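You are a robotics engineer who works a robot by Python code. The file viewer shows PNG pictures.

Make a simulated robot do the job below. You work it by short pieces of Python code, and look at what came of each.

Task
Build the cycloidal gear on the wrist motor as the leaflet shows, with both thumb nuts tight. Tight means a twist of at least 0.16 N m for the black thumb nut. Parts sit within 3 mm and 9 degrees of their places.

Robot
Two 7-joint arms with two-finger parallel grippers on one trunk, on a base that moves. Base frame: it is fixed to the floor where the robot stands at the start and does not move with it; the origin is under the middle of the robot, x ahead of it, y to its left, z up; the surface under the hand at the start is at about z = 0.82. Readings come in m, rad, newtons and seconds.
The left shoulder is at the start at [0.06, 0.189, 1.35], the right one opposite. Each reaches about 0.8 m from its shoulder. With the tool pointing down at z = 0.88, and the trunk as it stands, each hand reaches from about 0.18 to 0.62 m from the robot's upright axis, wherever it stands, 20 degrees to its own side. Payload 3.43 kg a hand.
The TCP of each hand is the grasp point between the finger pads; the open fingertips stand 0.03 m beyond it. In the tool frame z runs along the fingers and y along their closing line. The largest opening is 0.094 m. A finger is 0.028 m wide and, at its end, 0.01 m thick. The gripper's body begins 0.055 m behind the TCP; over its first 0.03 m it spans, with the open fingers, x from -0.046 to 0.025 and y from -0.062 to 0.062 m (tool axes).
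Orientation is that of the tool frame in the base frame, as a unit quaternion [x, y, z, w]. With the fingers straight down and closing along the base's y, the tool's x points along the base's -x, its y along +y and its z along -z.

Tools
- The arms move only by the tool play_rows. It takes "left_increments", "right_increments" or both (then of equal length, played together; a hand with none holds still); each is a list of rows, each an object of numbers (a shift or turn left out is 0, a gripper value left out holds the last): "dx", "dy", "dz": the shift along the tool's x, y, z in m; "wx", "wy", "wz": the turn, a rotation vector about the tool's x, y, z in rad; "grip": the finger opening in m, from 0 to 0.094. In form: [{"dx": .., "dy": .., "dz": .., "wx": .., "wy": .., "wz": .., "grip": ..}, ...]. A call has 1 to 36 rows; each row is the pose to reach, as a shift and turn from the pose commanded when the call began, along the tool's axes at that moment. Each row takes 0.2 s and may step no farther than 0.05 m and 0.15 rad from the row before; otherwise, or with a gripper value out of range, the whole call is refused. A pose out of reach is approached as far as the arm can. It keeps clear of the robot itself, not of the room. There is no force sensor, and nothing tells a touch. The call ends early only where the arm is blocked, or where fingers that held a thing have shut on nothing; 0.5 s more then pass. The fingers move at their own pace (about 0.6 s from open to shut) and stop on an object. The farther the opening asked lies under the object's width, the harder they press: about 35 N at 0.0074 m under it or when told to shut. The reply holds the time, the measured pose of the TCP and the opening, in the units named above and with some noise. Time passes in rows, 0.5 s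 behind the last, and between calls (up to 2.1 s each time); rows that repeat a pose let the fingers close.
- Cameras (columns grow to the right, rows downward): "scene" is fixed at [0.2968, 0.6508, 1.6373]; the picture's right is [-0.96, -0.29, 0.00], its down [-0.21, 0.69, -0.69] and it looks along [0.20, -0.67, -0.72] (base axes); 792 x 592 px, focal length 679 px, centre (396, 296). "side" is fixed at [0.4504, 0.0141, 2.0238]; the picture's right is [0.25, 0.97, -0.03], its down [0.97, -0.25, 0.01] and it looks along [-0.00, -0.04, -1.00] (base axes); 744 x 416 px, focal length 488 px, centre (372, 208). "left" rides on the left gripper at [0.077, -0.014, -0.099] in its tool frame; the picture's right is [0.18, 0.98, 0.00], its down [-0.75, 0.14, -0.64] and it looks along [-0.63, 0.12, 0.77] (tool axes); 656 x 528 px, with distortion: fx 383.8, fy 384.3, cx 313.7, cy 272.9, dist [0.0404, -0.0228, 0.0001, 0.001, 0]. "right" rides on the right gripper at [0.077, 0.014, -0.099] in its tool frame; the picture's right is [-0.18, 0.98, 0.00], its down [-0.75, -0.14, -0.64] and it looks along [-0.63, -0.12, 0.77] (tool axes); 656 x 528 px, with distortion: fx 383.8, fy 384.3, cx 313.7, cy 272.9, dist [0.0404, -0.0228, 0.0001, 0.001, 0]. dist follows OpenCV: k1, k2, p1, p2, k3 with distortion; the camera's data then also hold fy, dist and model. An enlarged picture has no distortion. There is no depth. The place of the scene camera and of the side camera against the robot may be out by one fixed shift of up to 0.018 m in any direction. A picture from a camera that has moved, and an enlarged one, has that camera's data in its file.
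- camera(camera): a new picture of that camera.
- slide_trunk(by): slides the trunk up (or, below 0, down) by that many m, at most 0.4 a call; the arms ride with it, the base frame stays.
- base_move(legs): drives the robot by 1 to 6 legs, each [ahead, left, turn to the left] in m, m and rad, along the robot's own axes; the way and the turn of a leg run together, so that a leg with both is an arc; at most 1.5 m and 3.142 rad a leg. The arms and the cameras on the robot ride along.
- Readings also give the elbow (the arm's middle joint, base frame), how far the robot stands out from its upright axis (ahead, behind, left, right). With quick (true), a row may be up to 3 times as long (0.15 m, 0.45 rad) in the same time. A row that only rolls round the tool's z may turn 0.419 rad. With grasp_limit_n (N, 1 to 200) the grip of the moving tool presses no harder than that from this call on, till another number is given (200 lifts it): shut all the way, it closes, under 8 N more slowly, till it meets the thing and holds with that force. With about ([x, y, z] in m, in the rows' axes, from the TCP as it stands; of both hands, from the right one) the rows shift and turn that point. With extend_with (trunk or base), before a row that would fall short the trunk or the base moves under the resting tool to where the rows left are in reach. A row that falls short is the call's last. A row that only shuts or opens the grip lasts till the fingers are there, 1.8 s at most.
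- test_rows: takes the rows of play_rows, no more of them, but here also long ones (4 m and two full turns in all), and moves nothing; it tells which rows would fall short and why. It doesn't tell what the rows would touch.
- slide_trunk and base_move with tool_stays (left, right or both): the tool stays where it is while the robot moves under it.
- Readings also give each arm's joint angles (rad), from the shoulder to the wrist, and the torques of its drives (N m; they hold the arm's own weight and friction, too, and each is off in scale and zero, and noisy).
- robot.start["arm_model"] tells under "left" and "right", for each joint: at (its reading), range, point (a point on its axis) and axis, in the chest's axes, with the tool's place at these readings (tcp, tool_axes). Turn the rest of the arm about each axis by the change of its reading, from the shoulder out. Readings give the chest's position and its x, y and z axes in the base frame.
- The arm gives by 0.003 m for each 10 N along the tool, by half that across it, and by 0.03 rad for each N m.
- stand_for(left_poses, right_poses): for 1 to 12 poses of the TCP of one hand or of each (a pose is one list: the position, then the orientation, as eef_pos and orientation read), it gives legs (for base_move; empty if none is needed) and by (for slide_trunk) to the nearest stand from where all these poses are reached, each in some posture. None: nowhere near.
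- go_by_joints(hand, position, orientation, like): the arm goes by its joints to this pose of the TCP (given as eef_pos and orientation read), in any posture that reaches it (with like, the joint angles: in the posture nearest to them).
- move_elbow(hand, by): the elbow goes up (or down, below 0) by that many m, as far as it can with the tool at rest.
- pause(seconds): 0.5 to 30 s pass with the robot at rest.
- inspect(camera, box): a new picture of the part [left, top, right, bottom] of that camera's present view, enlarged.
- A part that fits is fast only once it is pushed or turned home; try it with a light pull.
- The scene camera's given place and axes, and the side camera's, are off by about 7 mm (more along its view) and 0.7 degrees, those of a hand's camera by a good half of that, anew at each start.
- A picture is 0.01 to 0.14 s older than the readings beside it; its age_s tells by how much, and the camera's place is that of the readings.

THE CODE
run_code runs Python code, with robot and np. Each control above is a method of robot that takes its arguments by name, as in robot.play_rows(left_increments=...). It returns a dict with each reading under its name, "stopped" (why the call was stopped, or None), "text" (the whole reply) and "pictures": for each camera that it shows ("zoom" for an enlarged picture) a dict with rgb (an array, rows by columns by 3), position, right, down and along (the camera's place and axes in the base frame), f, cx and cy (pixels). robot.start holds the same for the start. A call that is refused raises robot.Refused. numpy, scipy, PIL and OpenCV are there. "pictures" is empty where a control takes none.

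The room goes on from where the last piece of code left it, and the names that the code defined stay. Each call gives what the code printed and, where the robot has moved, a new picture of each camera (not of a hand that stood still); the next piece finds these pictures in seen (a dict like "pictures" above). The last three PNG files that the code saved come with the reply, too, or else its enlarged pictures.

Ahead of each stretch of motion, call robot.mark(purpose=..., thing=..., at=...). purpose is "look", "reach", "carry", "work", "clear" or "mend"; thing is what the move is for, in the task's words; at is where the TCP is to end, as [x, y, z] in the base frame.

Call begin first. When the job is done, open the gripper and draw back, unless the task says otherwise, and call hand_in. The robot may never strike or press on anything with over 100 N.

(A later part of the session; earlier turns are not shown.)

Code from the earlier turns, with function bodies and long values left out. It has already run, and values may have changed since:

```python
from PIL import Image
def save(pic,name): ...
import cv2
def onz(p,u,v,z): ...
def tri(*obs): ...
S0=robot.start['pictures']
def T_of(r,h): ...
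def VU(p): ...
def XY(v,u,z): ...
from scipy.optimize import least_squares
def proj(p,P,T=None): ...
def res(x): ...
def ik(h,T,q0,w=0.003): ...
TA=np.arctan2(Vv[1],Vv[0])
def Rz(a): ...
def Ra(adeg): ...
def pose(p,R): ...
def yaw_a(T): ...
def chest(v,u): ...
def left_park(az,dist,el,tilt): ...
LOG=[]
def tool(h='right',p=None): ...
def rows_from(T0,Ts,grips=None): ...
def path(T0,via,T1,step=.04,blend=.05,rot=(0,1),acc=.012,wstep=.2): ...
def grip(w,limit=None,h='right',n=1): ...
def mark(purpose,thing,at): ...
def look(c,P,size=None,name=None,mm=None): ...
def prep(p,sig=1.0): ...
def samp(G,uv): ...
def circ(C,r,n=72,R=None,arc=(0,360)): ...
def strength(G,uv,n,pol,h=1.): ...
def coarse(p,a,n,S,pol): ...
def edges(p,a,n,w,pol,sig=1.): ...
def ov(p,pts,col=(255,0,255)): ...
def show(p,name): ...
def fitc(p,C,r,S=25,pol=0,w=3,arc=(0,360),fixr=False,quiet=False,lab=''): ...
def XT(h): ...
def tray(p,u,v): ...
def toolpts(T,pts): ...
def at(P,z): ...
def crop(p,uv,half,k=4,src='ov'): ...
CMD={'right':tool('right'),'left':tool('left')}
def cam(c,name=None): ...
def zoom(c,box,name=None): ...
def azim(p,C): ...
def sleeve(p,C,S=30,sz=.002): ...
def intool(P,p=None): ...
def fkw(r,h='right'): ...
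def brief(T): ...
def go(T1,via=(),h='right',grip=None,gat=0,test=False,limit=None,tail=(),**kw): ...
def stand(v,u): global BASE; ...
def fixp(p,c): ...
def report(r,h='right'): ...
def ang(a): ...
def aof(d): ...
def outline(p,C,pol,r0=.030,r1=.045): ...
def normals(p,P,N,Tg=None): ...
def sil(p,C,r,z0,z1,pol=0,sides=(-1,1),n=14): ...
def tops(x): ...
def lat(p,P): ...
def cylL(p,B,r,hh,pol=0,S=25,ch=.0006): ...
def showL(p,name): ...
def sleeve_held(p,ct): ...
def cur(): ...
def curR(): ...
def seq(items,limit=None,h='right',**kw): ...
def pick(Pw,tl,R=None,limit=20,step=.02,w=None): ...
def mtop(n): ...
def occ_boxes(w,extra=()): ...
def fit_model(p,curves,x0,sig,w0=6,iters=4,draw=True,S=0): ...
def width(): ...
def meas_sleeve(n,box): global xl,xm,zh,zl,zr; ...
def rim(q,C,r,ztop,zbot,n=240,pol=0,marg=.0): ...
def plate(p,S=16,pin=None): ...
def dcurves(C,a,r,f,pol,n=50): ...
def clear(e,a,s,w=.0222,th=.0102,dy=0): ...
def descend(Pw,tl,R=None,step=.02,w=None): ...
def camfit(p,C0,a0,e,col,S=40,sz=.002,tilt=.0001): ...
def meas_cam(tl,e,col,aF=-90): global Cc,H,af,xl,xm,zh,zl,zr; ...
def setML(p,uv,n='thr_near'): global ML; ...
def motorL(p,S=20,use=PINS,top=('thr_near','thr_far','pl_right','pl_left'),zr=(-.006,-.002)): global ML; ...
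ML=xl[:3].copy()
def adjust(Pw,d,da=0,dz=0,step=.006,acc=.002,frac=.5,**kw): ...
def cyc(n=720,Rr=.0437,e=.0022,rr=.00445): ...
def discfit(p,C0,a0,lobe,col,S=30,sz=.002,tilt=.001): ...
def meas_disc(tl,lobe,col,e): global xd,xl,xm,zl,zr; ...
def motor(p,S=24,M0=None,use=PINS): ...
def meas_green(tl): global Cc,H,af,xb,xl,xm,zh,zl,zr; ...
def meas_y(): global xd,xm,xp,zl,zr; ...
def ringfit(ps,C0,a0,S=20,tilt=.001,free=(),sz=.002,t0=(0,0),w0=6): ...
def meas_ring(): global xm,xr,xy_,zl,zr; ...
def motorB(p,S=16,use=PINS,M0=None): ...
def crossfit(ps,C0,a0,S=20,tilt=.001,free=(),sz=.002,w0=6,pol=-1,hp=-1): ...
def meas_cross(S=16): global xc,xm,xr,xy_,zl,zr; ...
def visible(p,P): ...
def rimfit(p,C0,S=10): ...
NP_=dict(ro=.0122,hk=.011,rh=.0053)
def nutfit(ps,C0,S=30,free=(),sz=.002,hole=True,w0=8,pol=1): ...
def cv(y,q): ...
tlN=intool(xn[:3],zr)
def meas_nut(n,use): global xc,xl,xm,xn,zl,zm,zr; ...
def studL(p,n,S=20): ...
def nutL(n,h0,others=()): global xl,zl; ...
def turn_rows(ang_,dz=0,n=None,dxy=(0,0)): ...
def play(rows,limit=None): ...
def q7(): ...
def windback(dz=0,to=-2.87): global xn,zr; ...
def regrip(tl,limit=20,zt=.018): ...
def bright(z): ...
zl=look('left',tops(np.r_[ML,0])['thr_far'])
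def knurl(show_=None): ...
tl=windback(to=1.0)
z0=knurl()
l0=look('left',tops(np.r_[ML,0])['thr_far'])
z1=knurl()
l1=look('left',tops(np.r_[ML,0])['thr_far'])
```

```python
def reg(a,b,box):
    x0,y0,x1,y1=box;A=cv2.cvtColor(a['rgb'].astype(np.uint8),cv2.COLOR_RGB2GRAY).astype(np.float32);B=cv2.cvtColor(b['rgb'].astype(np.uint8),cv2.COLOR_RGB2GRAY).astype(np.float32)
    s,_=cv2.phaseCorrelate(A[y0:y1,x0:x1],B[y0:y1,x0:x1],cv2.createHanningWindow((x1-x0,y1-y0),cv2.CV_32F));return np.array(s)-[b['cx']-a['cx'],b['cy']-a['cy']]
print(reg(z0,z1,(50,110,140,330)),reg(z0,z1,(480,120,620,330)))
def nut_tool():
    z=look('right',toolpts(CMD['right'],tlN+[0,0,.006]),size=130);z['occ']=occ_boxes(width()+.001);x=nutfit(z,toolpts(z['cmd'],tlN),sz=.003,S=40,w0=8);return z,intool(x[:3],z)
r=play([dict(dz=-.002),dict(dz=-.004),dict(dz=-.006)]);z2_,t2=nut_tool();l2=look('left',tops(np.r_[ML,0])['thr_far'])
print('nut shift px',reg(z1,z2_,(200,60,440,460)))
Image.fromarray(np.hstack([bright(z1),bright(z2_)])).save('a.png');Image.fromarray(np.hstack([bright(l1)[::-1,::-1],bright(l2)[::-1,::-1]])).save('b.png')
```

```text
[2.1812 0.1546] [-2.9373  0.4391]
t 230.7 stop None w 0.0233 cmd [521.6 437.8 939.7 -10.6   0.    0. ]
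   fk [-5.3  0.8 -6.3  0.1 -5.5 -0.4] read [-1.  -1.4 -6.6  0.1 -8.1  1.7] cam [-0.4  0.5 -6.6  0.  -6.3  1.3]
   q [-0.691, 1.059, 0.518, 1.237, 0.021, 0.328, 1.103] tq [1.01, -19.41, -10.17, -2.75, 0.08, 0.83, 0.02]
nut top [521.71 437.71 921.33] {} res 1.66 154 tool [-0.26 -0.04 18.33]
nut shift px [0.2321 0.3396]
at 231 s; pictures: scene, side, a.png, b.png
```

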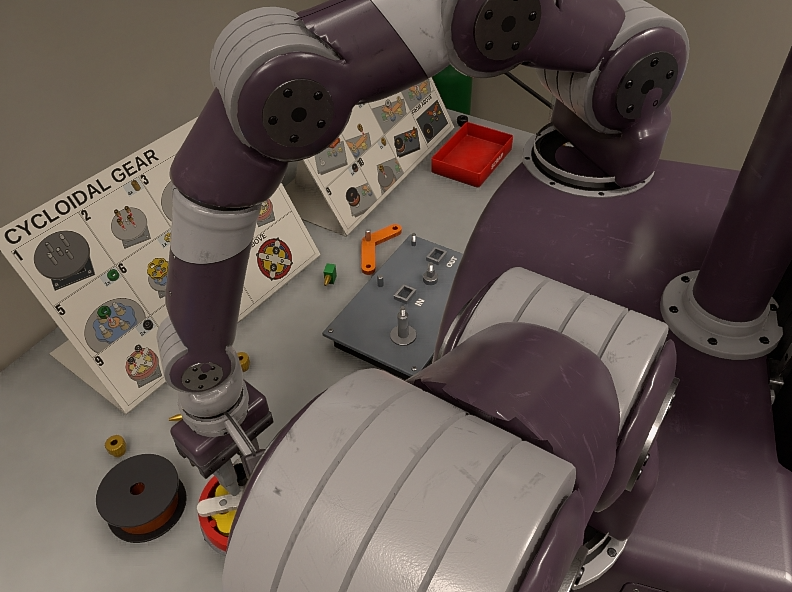

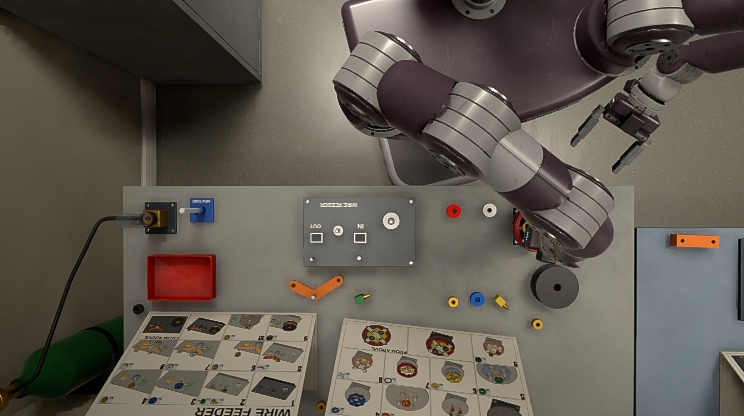

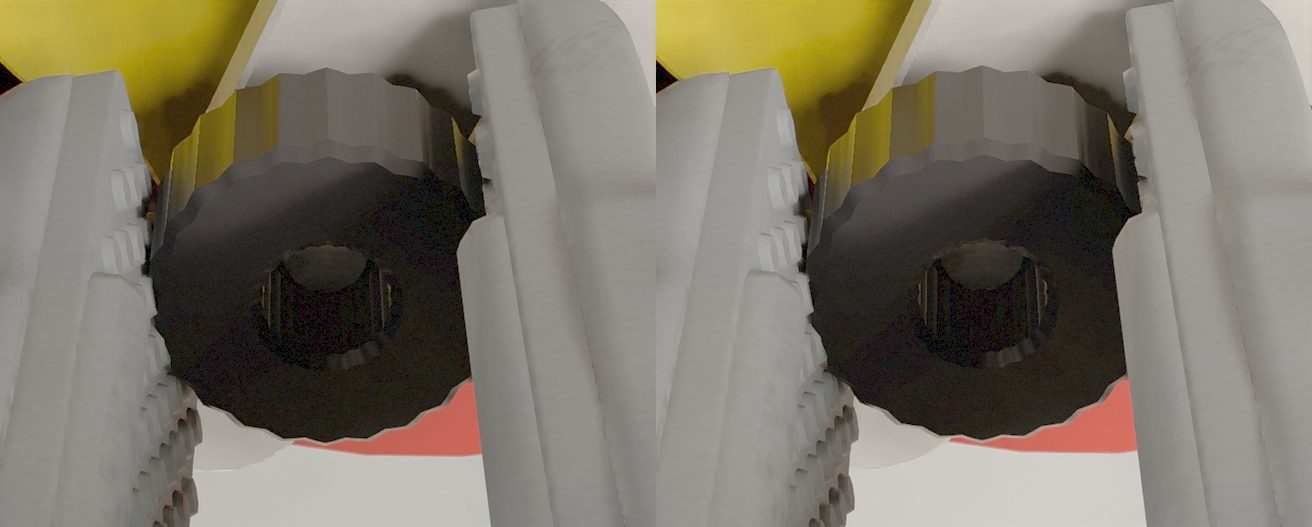

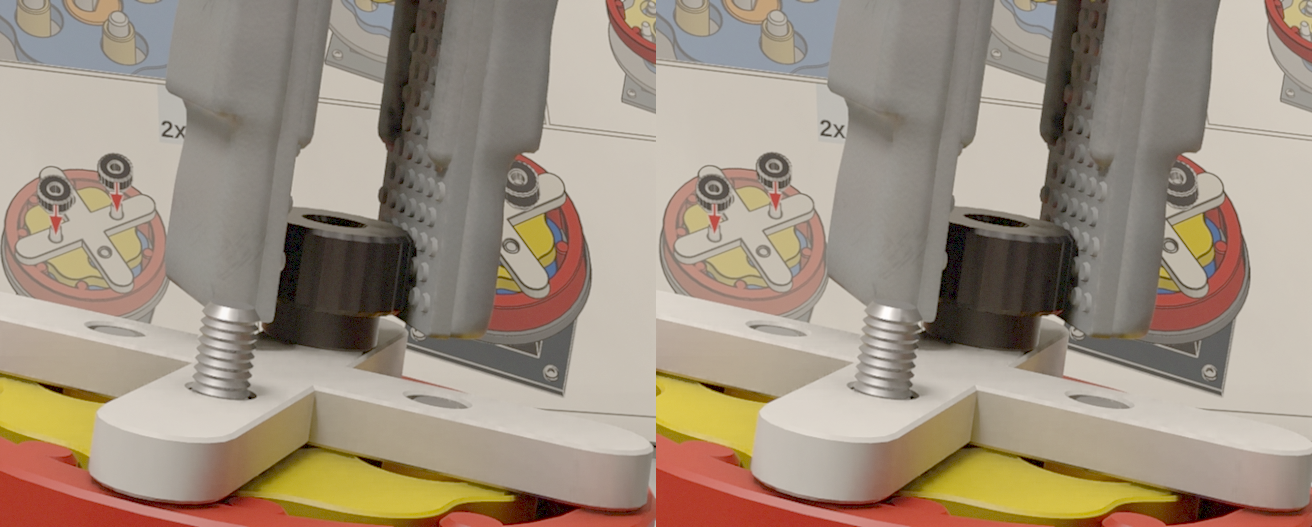

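```python
r=play([dict(dz=.003),dict(dz=.0055),dict(dz=.0055,wz=.022)]);z3_=knurl()
```

```text
t 231.7 stop None w 0.0233 cmd [521.6 437.8 934.2 -11.9   0.    0. ]
   fk [-2.6  0.5  1.   0.6  2.4  0.3] read [-1.2 -1.4 -1.1  0.6 -2.  -0.1] cam [ 0.2  0.4 -1.1  0.6 -0.4 -0.7]
   q [-0.695, 1.063, 0.515, 1.232, 0.002, 0.328, 1.14] tq [-0.43, -15.33, -8.11, -2.42, 0.44, 0.16, 0.11]
nut top [521.44 437.85 916.5 ] {} res 1.38 140 tool [ 0.15  0.04 17.66]
   knurl world phase (deg mod 15, amp) [(9.18, 1.9), (9.42, 2.3)] tool yaw -11.34
at 232 s; pictures: scene, side, 787_zoom.png
```

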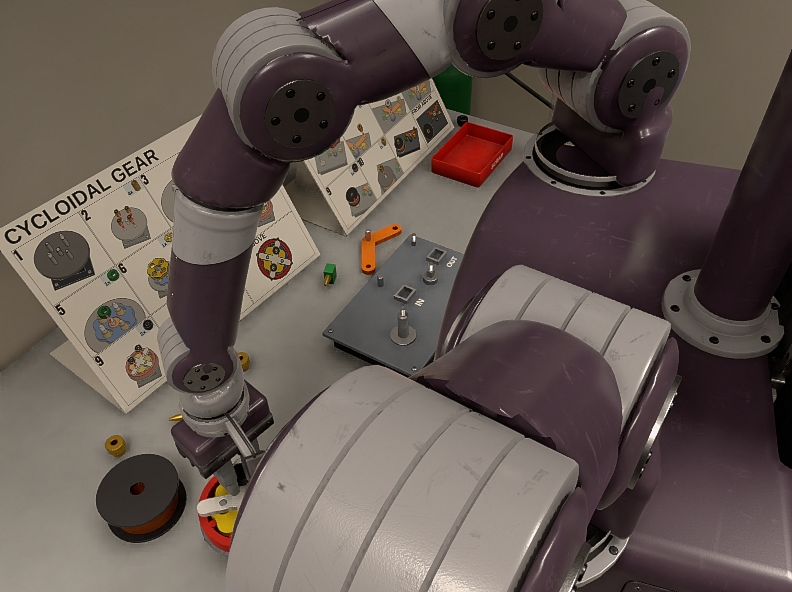

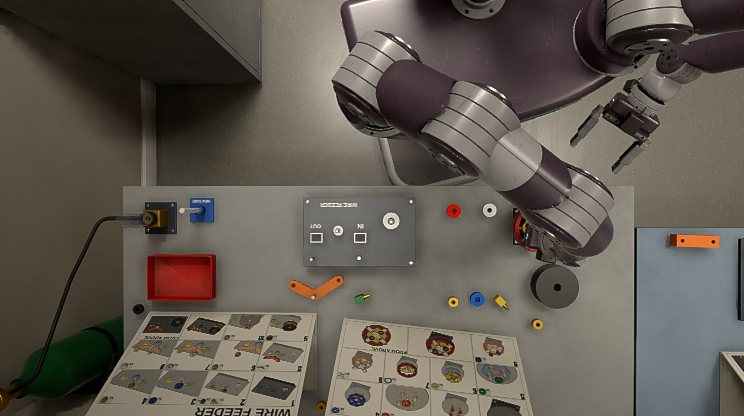

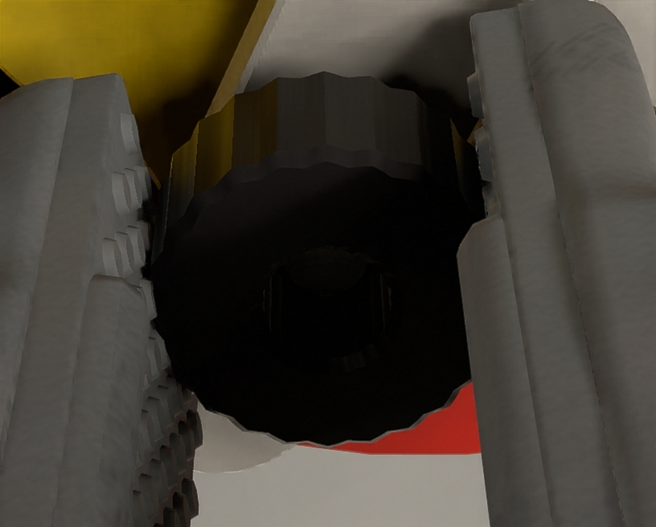

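```python
r=play(turn_rows(.39,n=5),limit=200);z3_=knurl();save(dict(rgb=bright(z3_)),'a.png')
```

```text
t 233.0 stop None w 0.0238 cmd [521.6 437.8 934.2 -34.2   0.    0. ]
   fk [-3.8  1.2 -0.3  0.5 -1.5 -5.2] read [-1.2 -1.3 -1.1  0.5 -0.3 -2. ] cam [ 0.2  1.7 -0.8  0.4 -2.6 -2.2]
   q [-0.693, 1.066, 0.515, 1.229, 0.003, 0.335, 1.527] tq [0.52, -14.14, -8.13, -2.94, 0.39, 0.22, 0.26]
nut top [521.46 437.71 916.57] {} res 1.28 144 tool [ 0.05 -0.04 17.59]
   knurl world phase (deg mod 15, amp) [(3.28, 1.8), (3.45, 2.4)] tool yaw -33.74
at 233 s; pictures: scene, right, side, a.png
```

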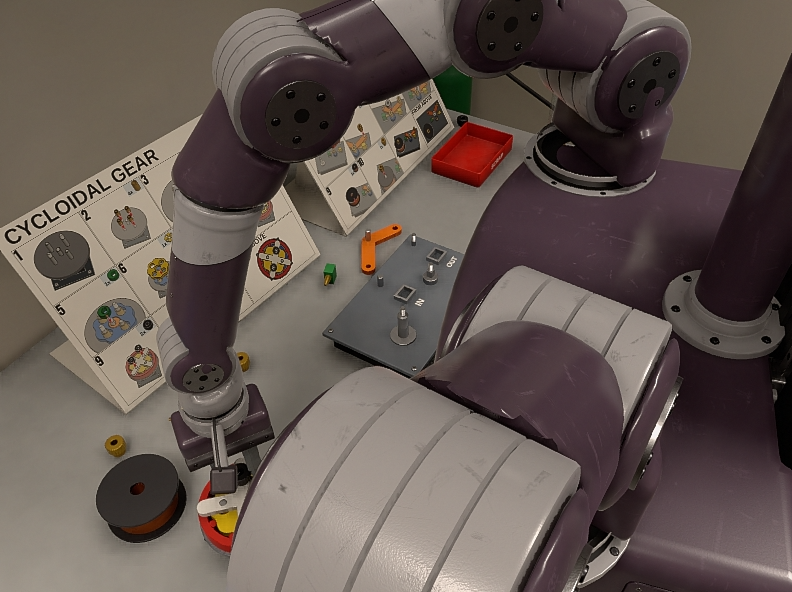

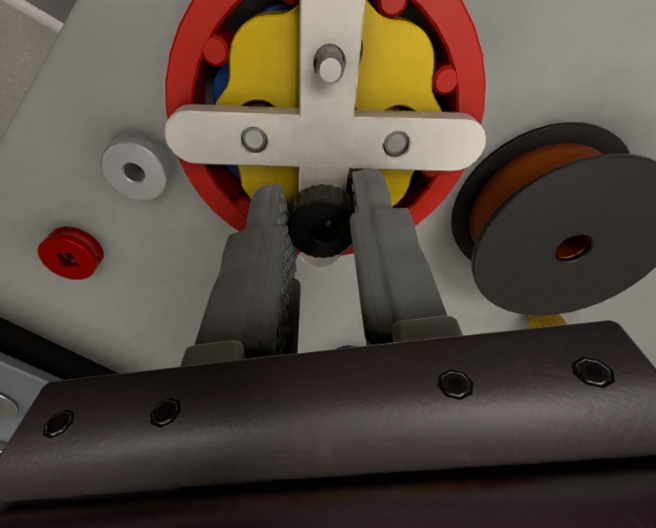

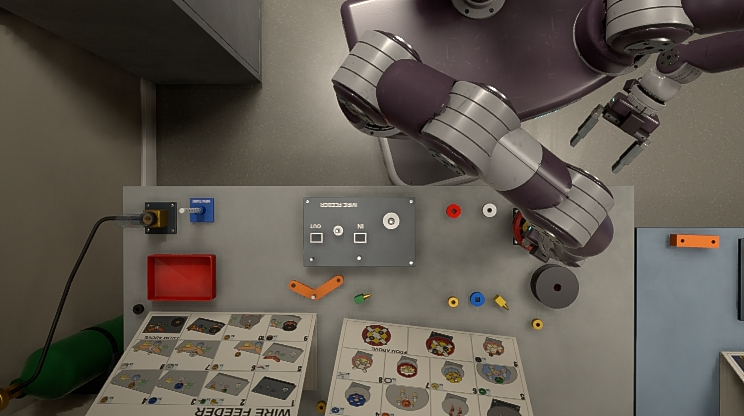

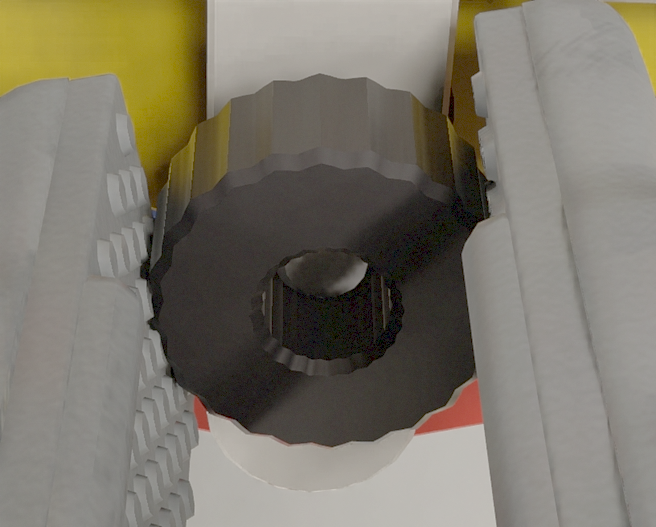

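```python
r=play(turn_rows(.12,n=2));z3_=knurl();save(dict(rgb=bright(z3_)),'a.png')
```

```text
t 233.7 stop None w 0.0238 cmd [521.6 437.8 934.2 -41.1   0.    0. ]
   fk [-3.9  2.8  0.5  0.2 -0.8 -3.2] read [-1.5 -1.  -1.1  0.3 -3.3 -5.4] cam [-0.9  0.1 -1.7  0.2 -3.7 -3.2]
   q [-0.695, 1.066, 0.513, 1.227, 0.005, 0.337, 1.653] tq [0.27, -15.04, -8.18, -2.89, 0.08, 0.13, 0.16]
nut top [521.65 437.7  916.86] {} res 1.27 176 tool [-0.12  0.06 17.3 ]
   knurl world phase (deg mod 15, amp) [(3.2, 1.7), (3.87, 2.3)] tool yaw -40.88
at 234 s; pictures: scene, right, side, a.png
```

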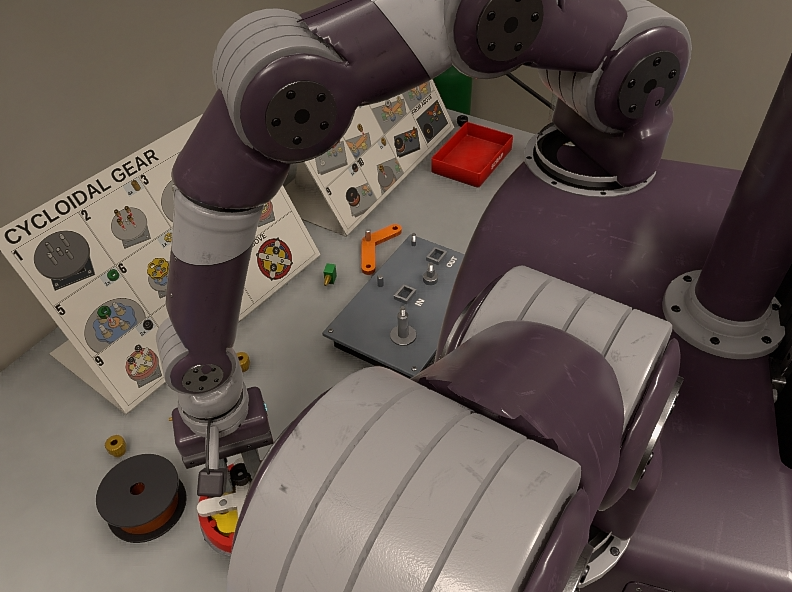

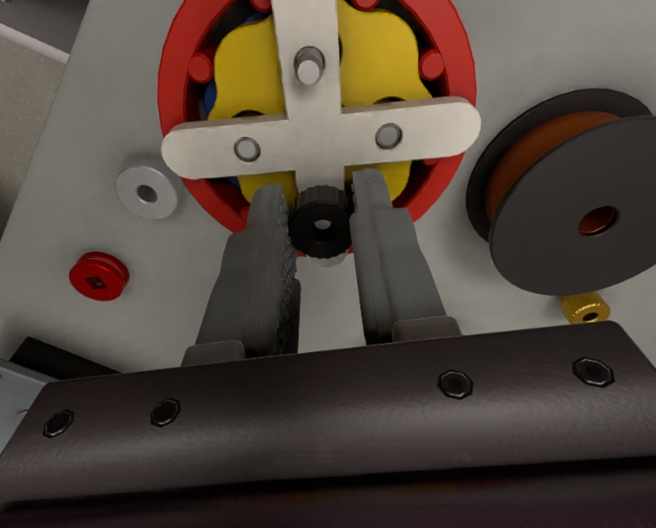

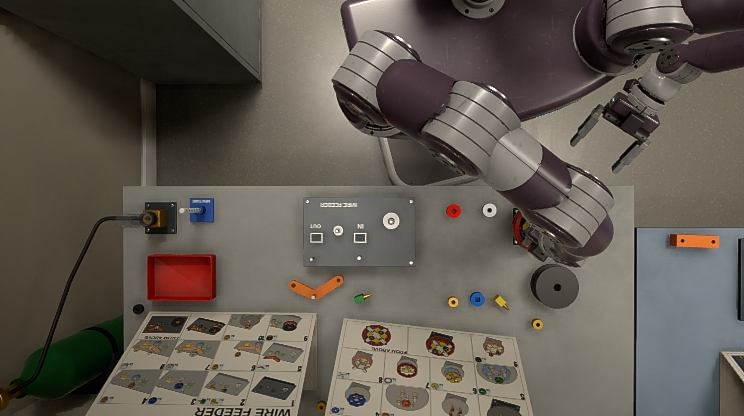

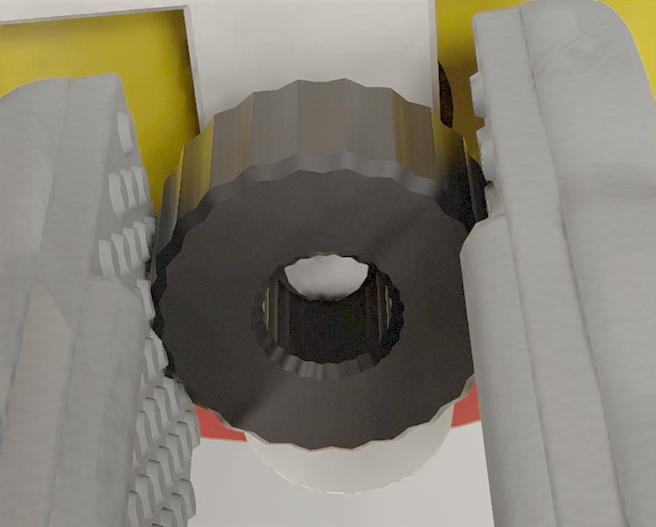

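```python
r=play(turn_rows(1.05,n=5));z3_=knurl();save(dict(rgb=bright(z3_)),'a.png')
```

```text
t 235.1 stop None w 0.0238 cmd [ 521.6  437.8  934.2 -101.3    0.     0. ]
   fk [-3.4 -0.1 -0.5  0.1  3.8 -0.6] read [-1.6 -1.9 -1.1  0.   1.4  1.4] cam [ 0.2 -0.9 -1.9  0.   1.7 -0.1]
   q [-0.695, 1.059, 0.524, 1.23, -0.003, 0.325, 2.714] tq [-1.59, -14.67, -7.82, -2.57, 0.42, 0.34, 0.05]
nut top [521.82 438.54 916.72] {} res 1.12 180 tool [ 0.79  0.06 17.44]
   knurl world phase (deg mod 15, amp) [(4.08, 2.0), (3.73, 2.3)] tool yaw -101.27
at 235 s; pictures: scene, right, side, a.png
```

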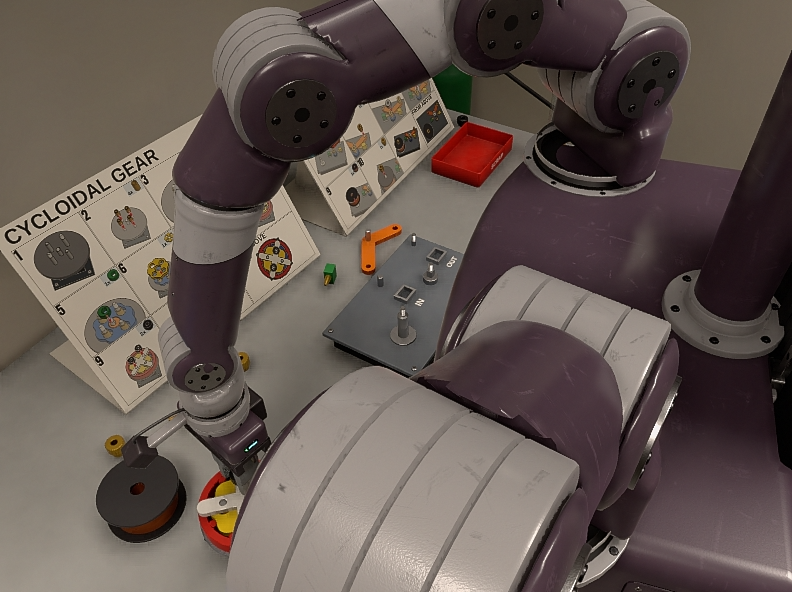

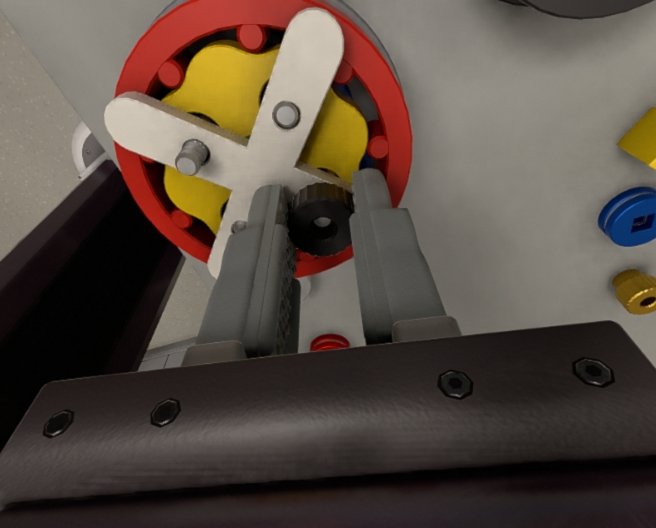

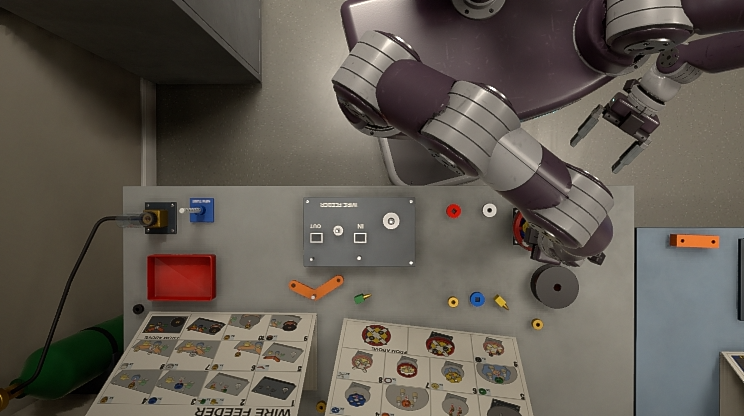

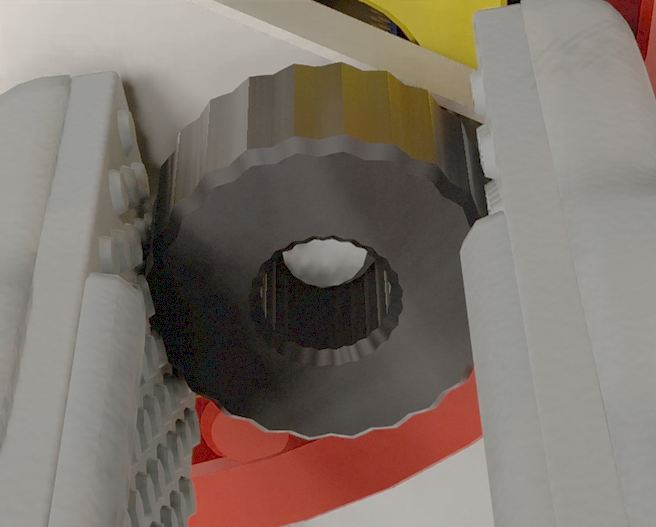

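```python
r=play(turn_rows(.125,n=1));z3_=knurl()
```

```text
t 235.6 stop None w 0.0234 cmd [ 521.6  437.8  934.2 -108.4    0.     0. ]
   fk [-3.7  0.7 -0.3  0.6  2.2 -1.9] read [-1.4 -1.2 -1.2  0.5  1.4 -1.5] cam [-0.2  0.4 -0.6  0.5  1.4 -0.1]
   q [-0.695, 1.061, 0.522, 1.227, 0.0, 0.33, 2.826] tq [0.8, -14.98, -7.21, -2.4, 0.08, 0.34, 0.23]
nut top [521.75 437.68 916.77] {} res 1.13 173 tool [-0.04  0.17 17.39]
   knurl world phase (deg mod 15, amp) [(4.38, 2.0), (4.02, 2.2)] tool yaw -107.86
at 236 s; pictures: scene, right, side, 815_zoom.png
```

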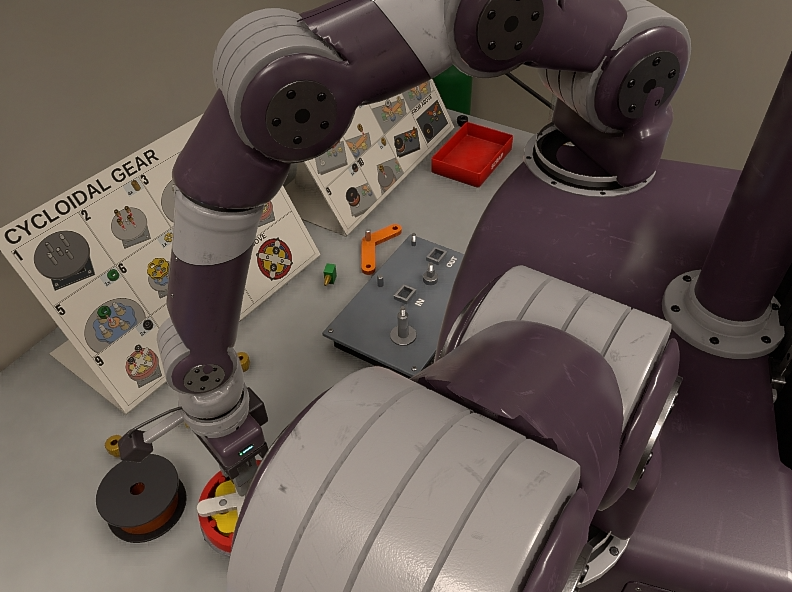

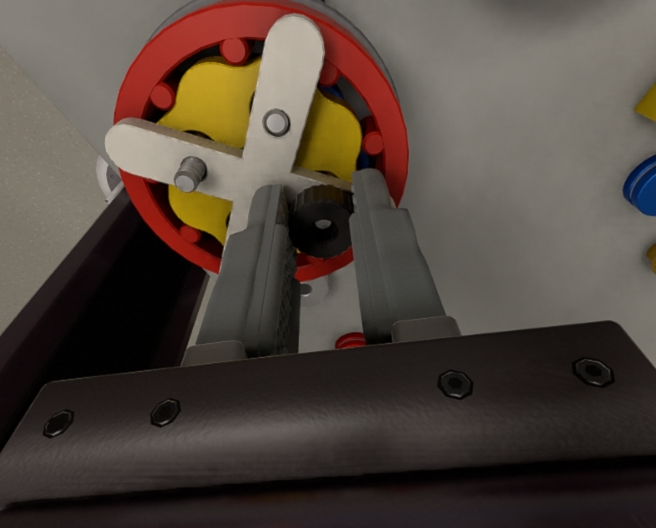

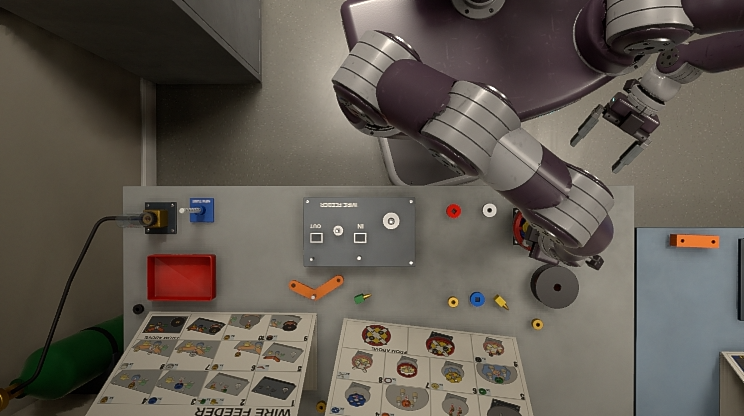

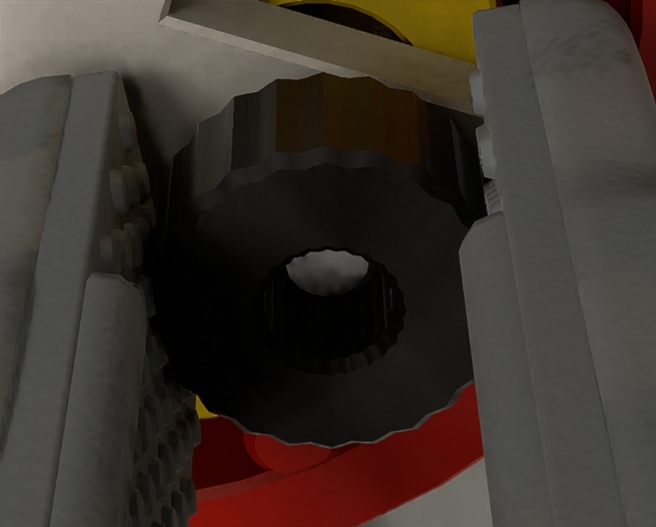

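```python
print('leg',VU(onz(S0['scene'],525,392,0)),'cab',VU(onz(z1c:=S0['side'],261,83,0)))
mark('clear','black thumb nut',cur())
r=grip(.038)
PN2=XY(.7095,-.5142,.8378)
mark('reach','black thumb nut',at(PN2,.858))
r=go(pose(XY(.685,-.137,1.04),-90),via=[at(cur(),1.02),XY(.62,.15,1.04)],blend=.05,rot=(.2,.9),step=.045)
zl=look('left',ML+[0,0,.003]);showL(zl,'b.png')
r=stand(.180,-.115)
print(go(pose(at(PN2,.857),-90),test=True))
p=cam('right');ov(p,proj(p,PN2));show(p,'a.png')
```

```text
leg [ 0.4592 -0.5182  0.    ] cab [-0.0521 -0.4295  0.    ]
t 236.1 stop None w 0.0385 cmd [ 521.6  437.8  934.2 -108.4    0.     0. ]
   fk [-4.3  0.2  0.5  0.1  2.8 -1.9] read [-1.9 -0.8 -1.5  0.  -1.5 -1.4] cam [-0.6 -0.6 -0.6  0.1 -0.8 -3. ]
   q [-0.695, 1.059, 0.522, 1.229, -0.002, 0.33, 2.836] tq [-0.73, -14.06, -8.47, -2.88, -0.12, 0.15, 0.06]
t 241.0 stop None w 0.0385 cmd [ 685. -137. 1040.  -90.    0.    0.]
   fk [-3.9  1.7 -0.2 -0.1  0.4  1.1] read [-1.7 -1.2 -0.8 -0.2  1.2  1.6] cam [-0.5 -0.2 -3.3 -0.2 -0.6  2.1]
   q [0.771, 0.909, 0.41, 1.215, 0.003, 0.609, 1.049] tq [-0.21, -15.67, -9.29, -3.79, -0.09, 0.11, -0.02]
t 243.9 stop None w 0.0385 cmd [ 700.  -518.  1040.   -89.9    0.     0. ]
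   fk [-7.4 -1.4  0.4 -0.3  2.2  0.9] read [-4.8 -2.5 -2.1 -0.4  0.9  4.4] cam [-3.9 -2.6 -2.3 -0.3 -0.8  2.3]
   q [0.771, 0.909, 0.41, 1.215, 0.003, 0.607, 1.049] tq [0.4, -15.59, -9.26, -3.77, -0.09, 0.03, -0.05]
base [ 0.1479 -0.1588  0.005 ] [ 0.1824 -0.1176  0.    ]
every row is in reach
at 244 s; pictures: scene, right, left, side, b.png, a.png
```

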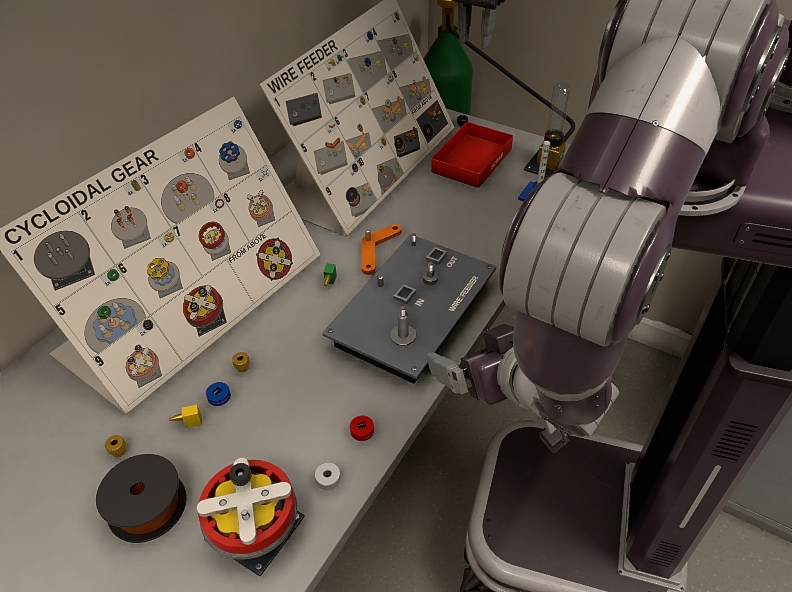

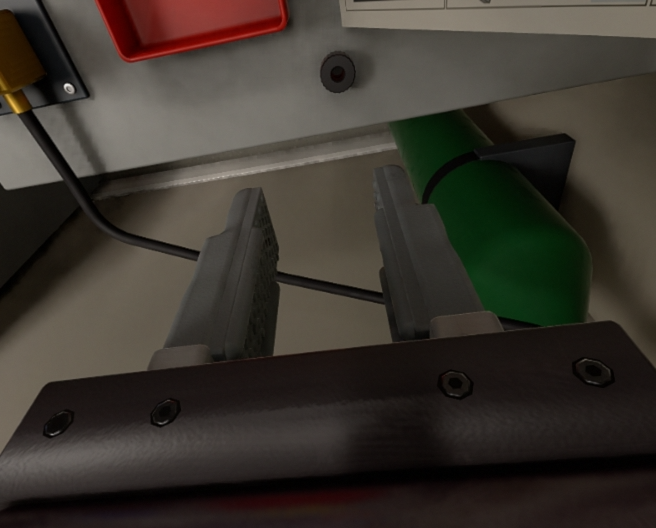

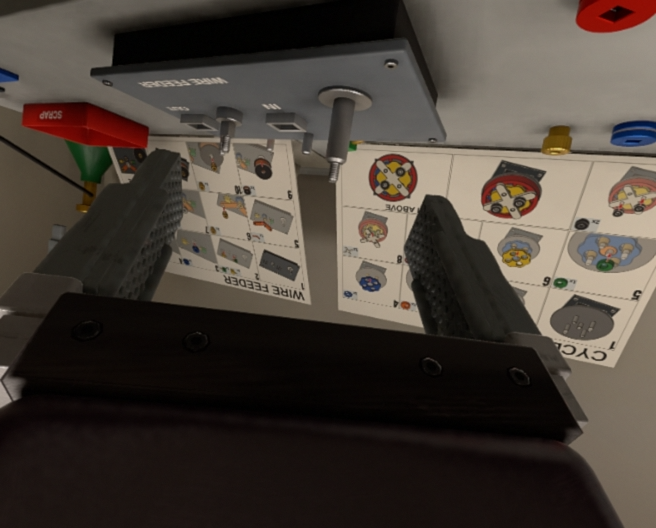

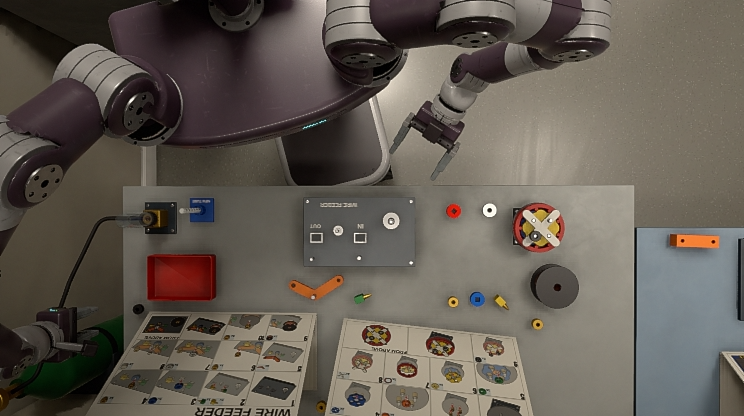

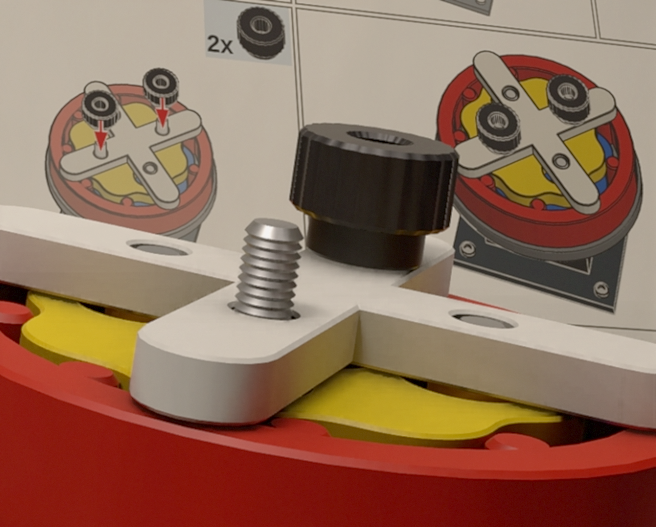

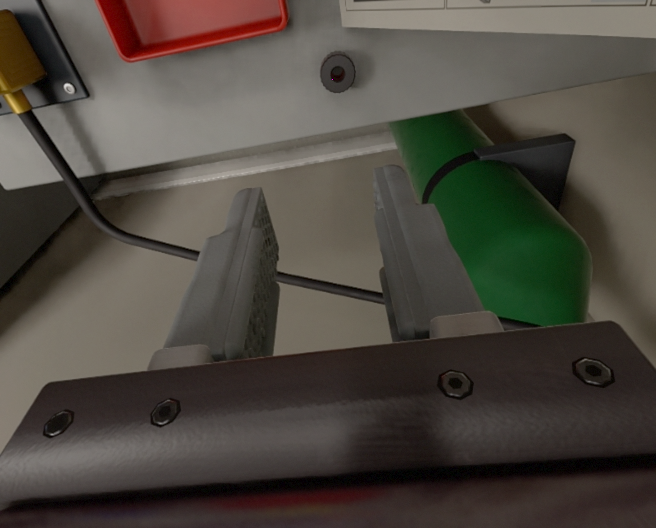

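```python
import inspect as _i
print(VU(cur()), q7(), width())
```

```text
[ 0.7   -0.518  1.04 ] 1.049 0.0385
at 244 s; pictures: none, as the robot has not moved
```

```python
mark('reach','second black thumb nut',at(PN2,.856))
T=pose(XY(.7085,-.515,.895),-89)
print(go(T,test=True))
r=go(T,grip=.034)
zr=look('right',PN2,size=130);zr['occ']=occ_boxes(width()+.001)
xn=nutfit(zr,PN2,S=36,sz=.001);show(zr,'a.png');print(VU(cur()),q7())
```

```text
every row is in reach
t 245.7 stop None w 0.0344 cmd [ 708.5 -515.   895.   -89.     0.     0. ]
   fk [-8.3 -1.2  1.  -0.3 -0.5  3.7] read [-5.7 -1.5 -2.8 -0.4 -2.3  6.8] cam [-4.1 -2.  -2.6 -0.4 -1.9  5.5]
   q [0.759, 1.382, 0.347, 0.873, 0.007, 0.543, 1.042] tq [0.3, -17.42, -8.48, -3.43, 0.02, -0.04, -0.06]
nut top [ 708.73 -515.78  838.22] {} res 1.85 40 tool [-1.04  0.28 56.77]
[ 0.7085 -0.515   0.895 ] 1.042
at 246 s; pictures: scene, right, side, a.png
```

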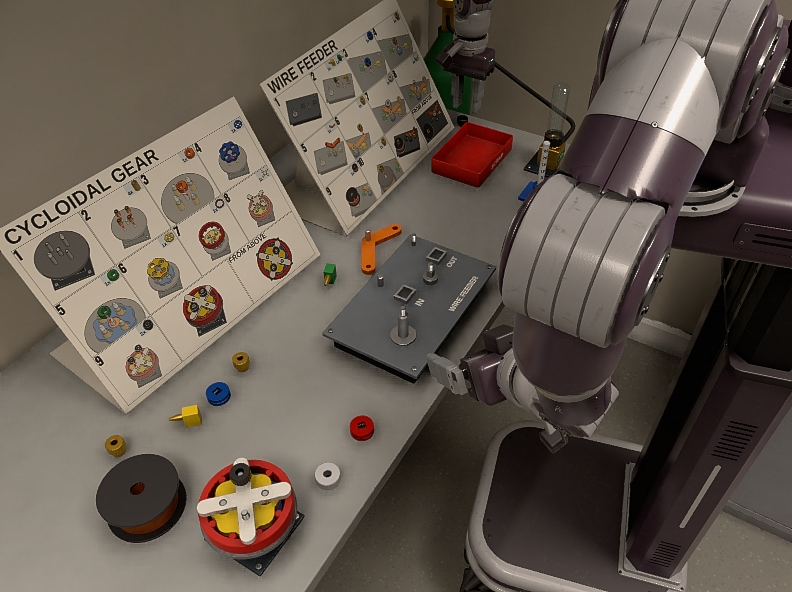

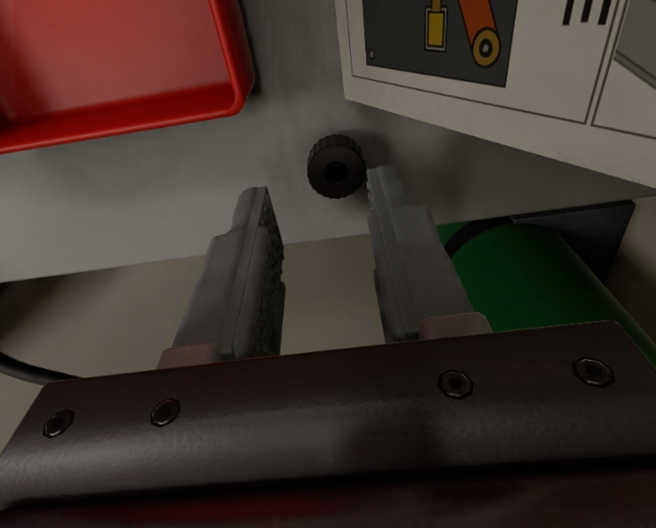

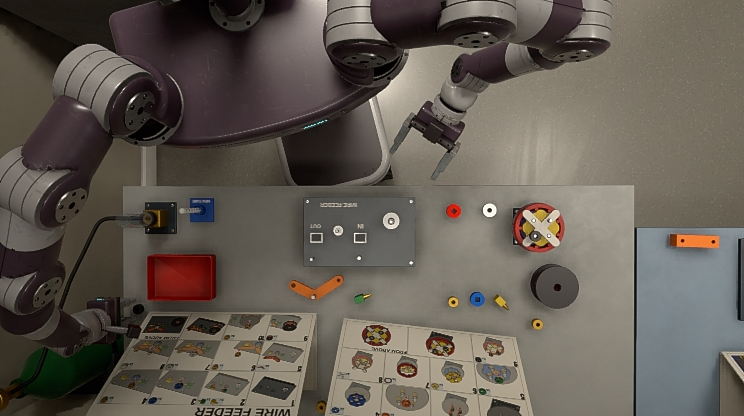

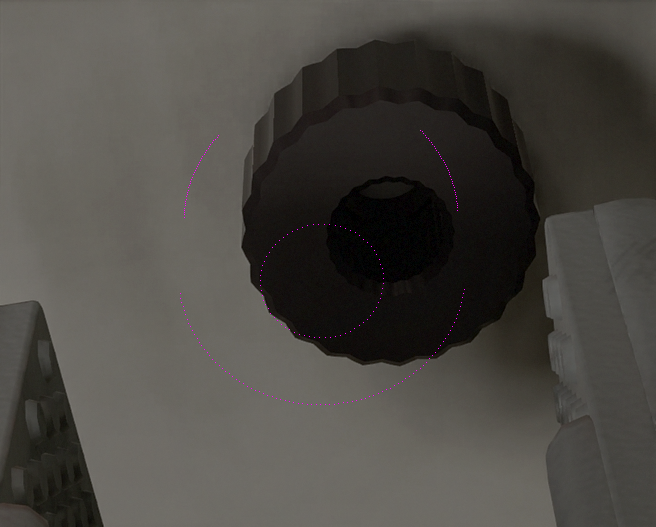

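```python
s=least_squares(lambda x:proj(zr,np.r_[x,.8378])[0]-[391,229],PN2[:2]).x
xn=nutfit(zr,np.r_[s,.8378],S=12,sz=.005);show(zr,'a.png')
```

```text
nut top [ 715.   -512.06  839.51] {} res 1.01 228 tool [ 2.62  6.59 55.49]
at 246 s; pictures: a.png
```

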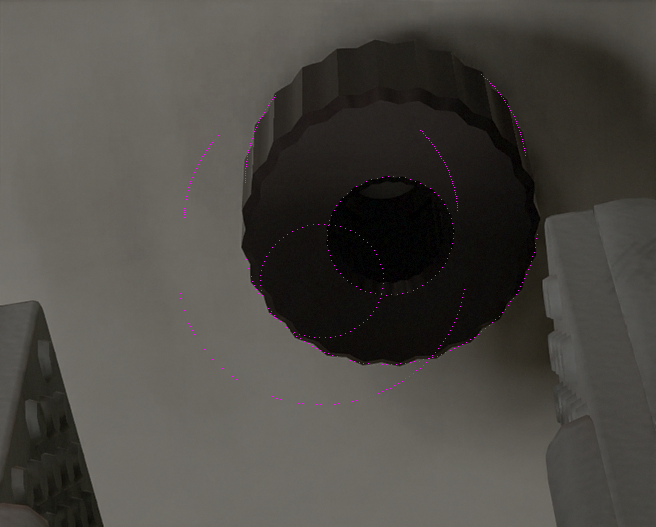

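```python
for h,r,Tc,C,p in LOG[-7:]:
    print(r['t'],brief(C),'fk',brief(fkw(r,h))-brief(C),'read',brief(T_of(r,h))-brief(C),r['robot x, y, heading'],r[h+'_joint torques'])
print(LOG[-1][1]['text'])
zs=look('scene',cur()+[0,0,.03],size=170,name='b.png');zt=look('side',cur()+[0,0,.03],size=160,name='c.png')
```

```text
233.7 [521.6 437.8 934.2 -41.1   0.    0. ] fk [-3.9  2.8  0.5  0.2 -0.8 -3.2] read [-1.5 -1.  -1.1  0.3 -3.3 -5.4] [0.2273, 0.2145, 0.004] [0.27, -15.04, -8.18, -2.89, 0.08, 0.13, 0.16]
235.1 [ 521.6  437.8  934.2 -101.3    0.     0. ] fk [-3.4 -0.1 -0.5  0.1  3.8 -0.6] read [-1.6 -1.9 -1.1  0.   1.4  1.4] [0.2274, 0.2145, 0.004] [-1.59, -14.67, -7.82, -2.57, 0.42, 0.34, 0.05]
235.6 [ 521.6  437.8  934.2 -108.4    0.     0. ] fk [-3.7  0.7 -0.3  0.6  2.2 -1.9] read [-1.4 -1.2 -1.2  0.5  1.4 -1.5] [0.2273, 0.2145, 0.004] [0.8, -14.98, -7.21, -2.4, 0.08, 0.34, 0.23]
236.1 [ 521.6  437.8  934.2 -108.4    0.     0. ] fk [-4.3  0.2  0.5  0.1  2.8 -1.9] read [-1.9 -0.8 -1.5  0.  -1.5 -1.4] [0.2273, 0.2145, 0.004] [-0.73, -14.06, -8.47, -2.88, -0.12, 0.15, 0.06]
241.0 [ 685. -137. 1040.  -90.    0.    0.] fk [-3.9  1.7 -0.2 -0.1  0.4  1.1] read [-1.7 -1.2 -0.8 -0.2  1.2  1.6] [0.2273, 0.2145, 0.004] [-0.21, -15.67, -9.29, -3.79, -0.09, 0.11, -0.02]
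243.9 [ 700.  -518.  1040.   -89.9    0.     0. ] fk [-7.4 -1.4  0.4 -0.3  2.2  0.9] read [-4.8 -2.5 -2.1 -0.4  0.9  4.4] [0.1479, -0.1588, 0.005] [0.4, -15.59, -9.26, -3.77, -0.09, 0.03, -0.05]
245.7 [ 708.5 -515.   895.   -89.     0.     0. ] fk [-8.3 -1.2  1.  -0.3 -0.5  3.7] read [-5.7 -1.5 -2.8 -0.4 -2.3  6.8] [0.1479, -0.1587, 0.005] [0.3, -17.42, -8.48, -3.43, 0.02, -0.04, -0.06]
t: 245.7
left_eef_pos: [0.3733, 0.0873, 0.9696]
left_orientation: [0.354, 0.812, -0.187, 0.424]
left_gripper_width: 0.0939
left_joint angles: [1.295, 1.086, 0.745, 1.805, -1.724, -0.787, -0.604]
left_joint torques: [0.82, -9.52, -3.33, 2.45, -0.44, -0.75, 0.02]
left_elbow: [0.283, 0.3064, 1.3418]
right_eef_pos: [0.5545, -0.6732, 0.8922]
right_orientation: [0.786, 0.618, 0.002, -0.003]
right_gripper_width: 0.0344
right_joint angles: [0.759, 1.382, 0.347, 0.873, 0.007, 0.543, 1.042]
right_joint torques: [0.3, -17.42, -8.48, -3.43, 0.02, -0.04, -0.06]
right_elbow: [0.428, -0.5564, 1.3116]
right joints allow a turn about the tool's z of: [1.92, -4.014]
trunk travel left (down, up): [-0.915, 0.075]
robot x, y, heading: [0.1479, -0.1587, 0.005]
stands out: [0.461, 0.252, 0.535, 0.571]
chest position: [0.1486, -0.1584, 1.3435]
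chest axes: [[1.0, -0.0001, -0.0011], [0.0001, 1.0, 0.0002], [0.0011, -0.0002, 1.0]]
at 246 s; pictures: b.png, c.png
```

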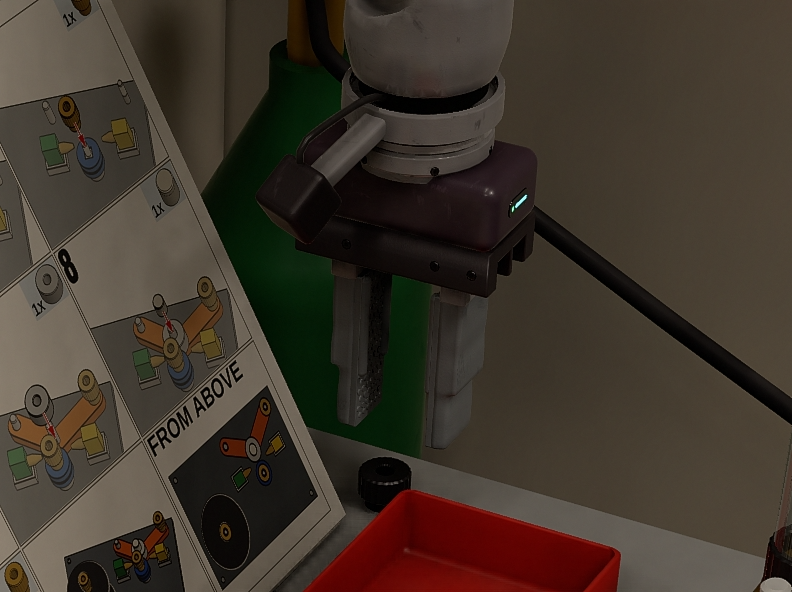

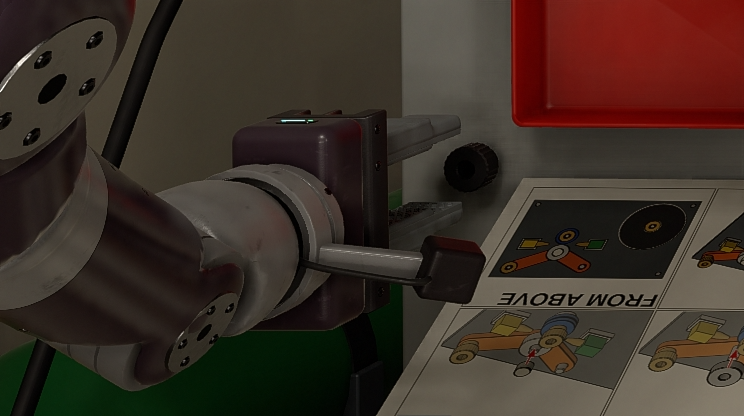

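```python
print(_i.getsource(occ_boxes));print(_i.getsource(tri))
p=cam('right');N=xn[:3]
print('leaflet corner',VU(onz(p,345,98,.8235+.0015)),'nut',VU(N))
# leaflet side edge by fixed cameras, relative to nut
c0=tri([(zs,345,514),(zt,523,178)]);n0=tri([(zs,385,469),(zt,464,167)]);print(c0,n0)
b1=tri([(zs,295,250),(zt,388,305)]);b2=tri([(zs,488,297),(zt,386,111)]);print(b1,b2)
```

```text
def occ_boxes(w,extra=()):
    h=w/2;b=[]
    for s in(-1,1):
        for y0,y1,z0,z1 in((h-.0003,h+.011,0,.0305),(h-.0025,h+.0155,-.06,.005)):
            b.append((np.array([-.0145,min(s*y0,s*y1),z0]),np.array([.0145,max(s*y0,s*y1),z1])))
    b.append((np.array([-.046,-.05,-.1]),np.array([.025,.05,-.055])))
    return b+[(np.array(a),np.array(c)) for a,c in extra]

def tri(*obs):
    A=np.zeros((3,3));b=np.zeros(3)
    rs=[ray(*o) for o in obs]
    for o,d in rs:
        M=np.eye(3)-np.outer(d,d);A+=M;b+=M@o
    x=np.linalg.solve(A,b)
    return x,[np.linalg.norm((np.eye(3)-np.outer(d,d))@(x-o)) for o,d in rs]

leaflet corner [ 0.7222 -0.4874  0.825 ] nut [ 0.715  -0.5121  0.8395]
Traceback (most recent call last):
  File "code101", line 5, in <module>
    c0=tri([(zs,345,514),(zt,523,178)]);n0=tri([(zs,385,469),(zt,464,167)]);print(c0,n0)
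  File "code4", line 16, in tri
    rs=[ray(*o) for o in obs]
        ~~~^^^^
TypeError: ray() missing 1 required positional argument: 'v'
at 246 s; pictures: none, as the robot has not moved
```

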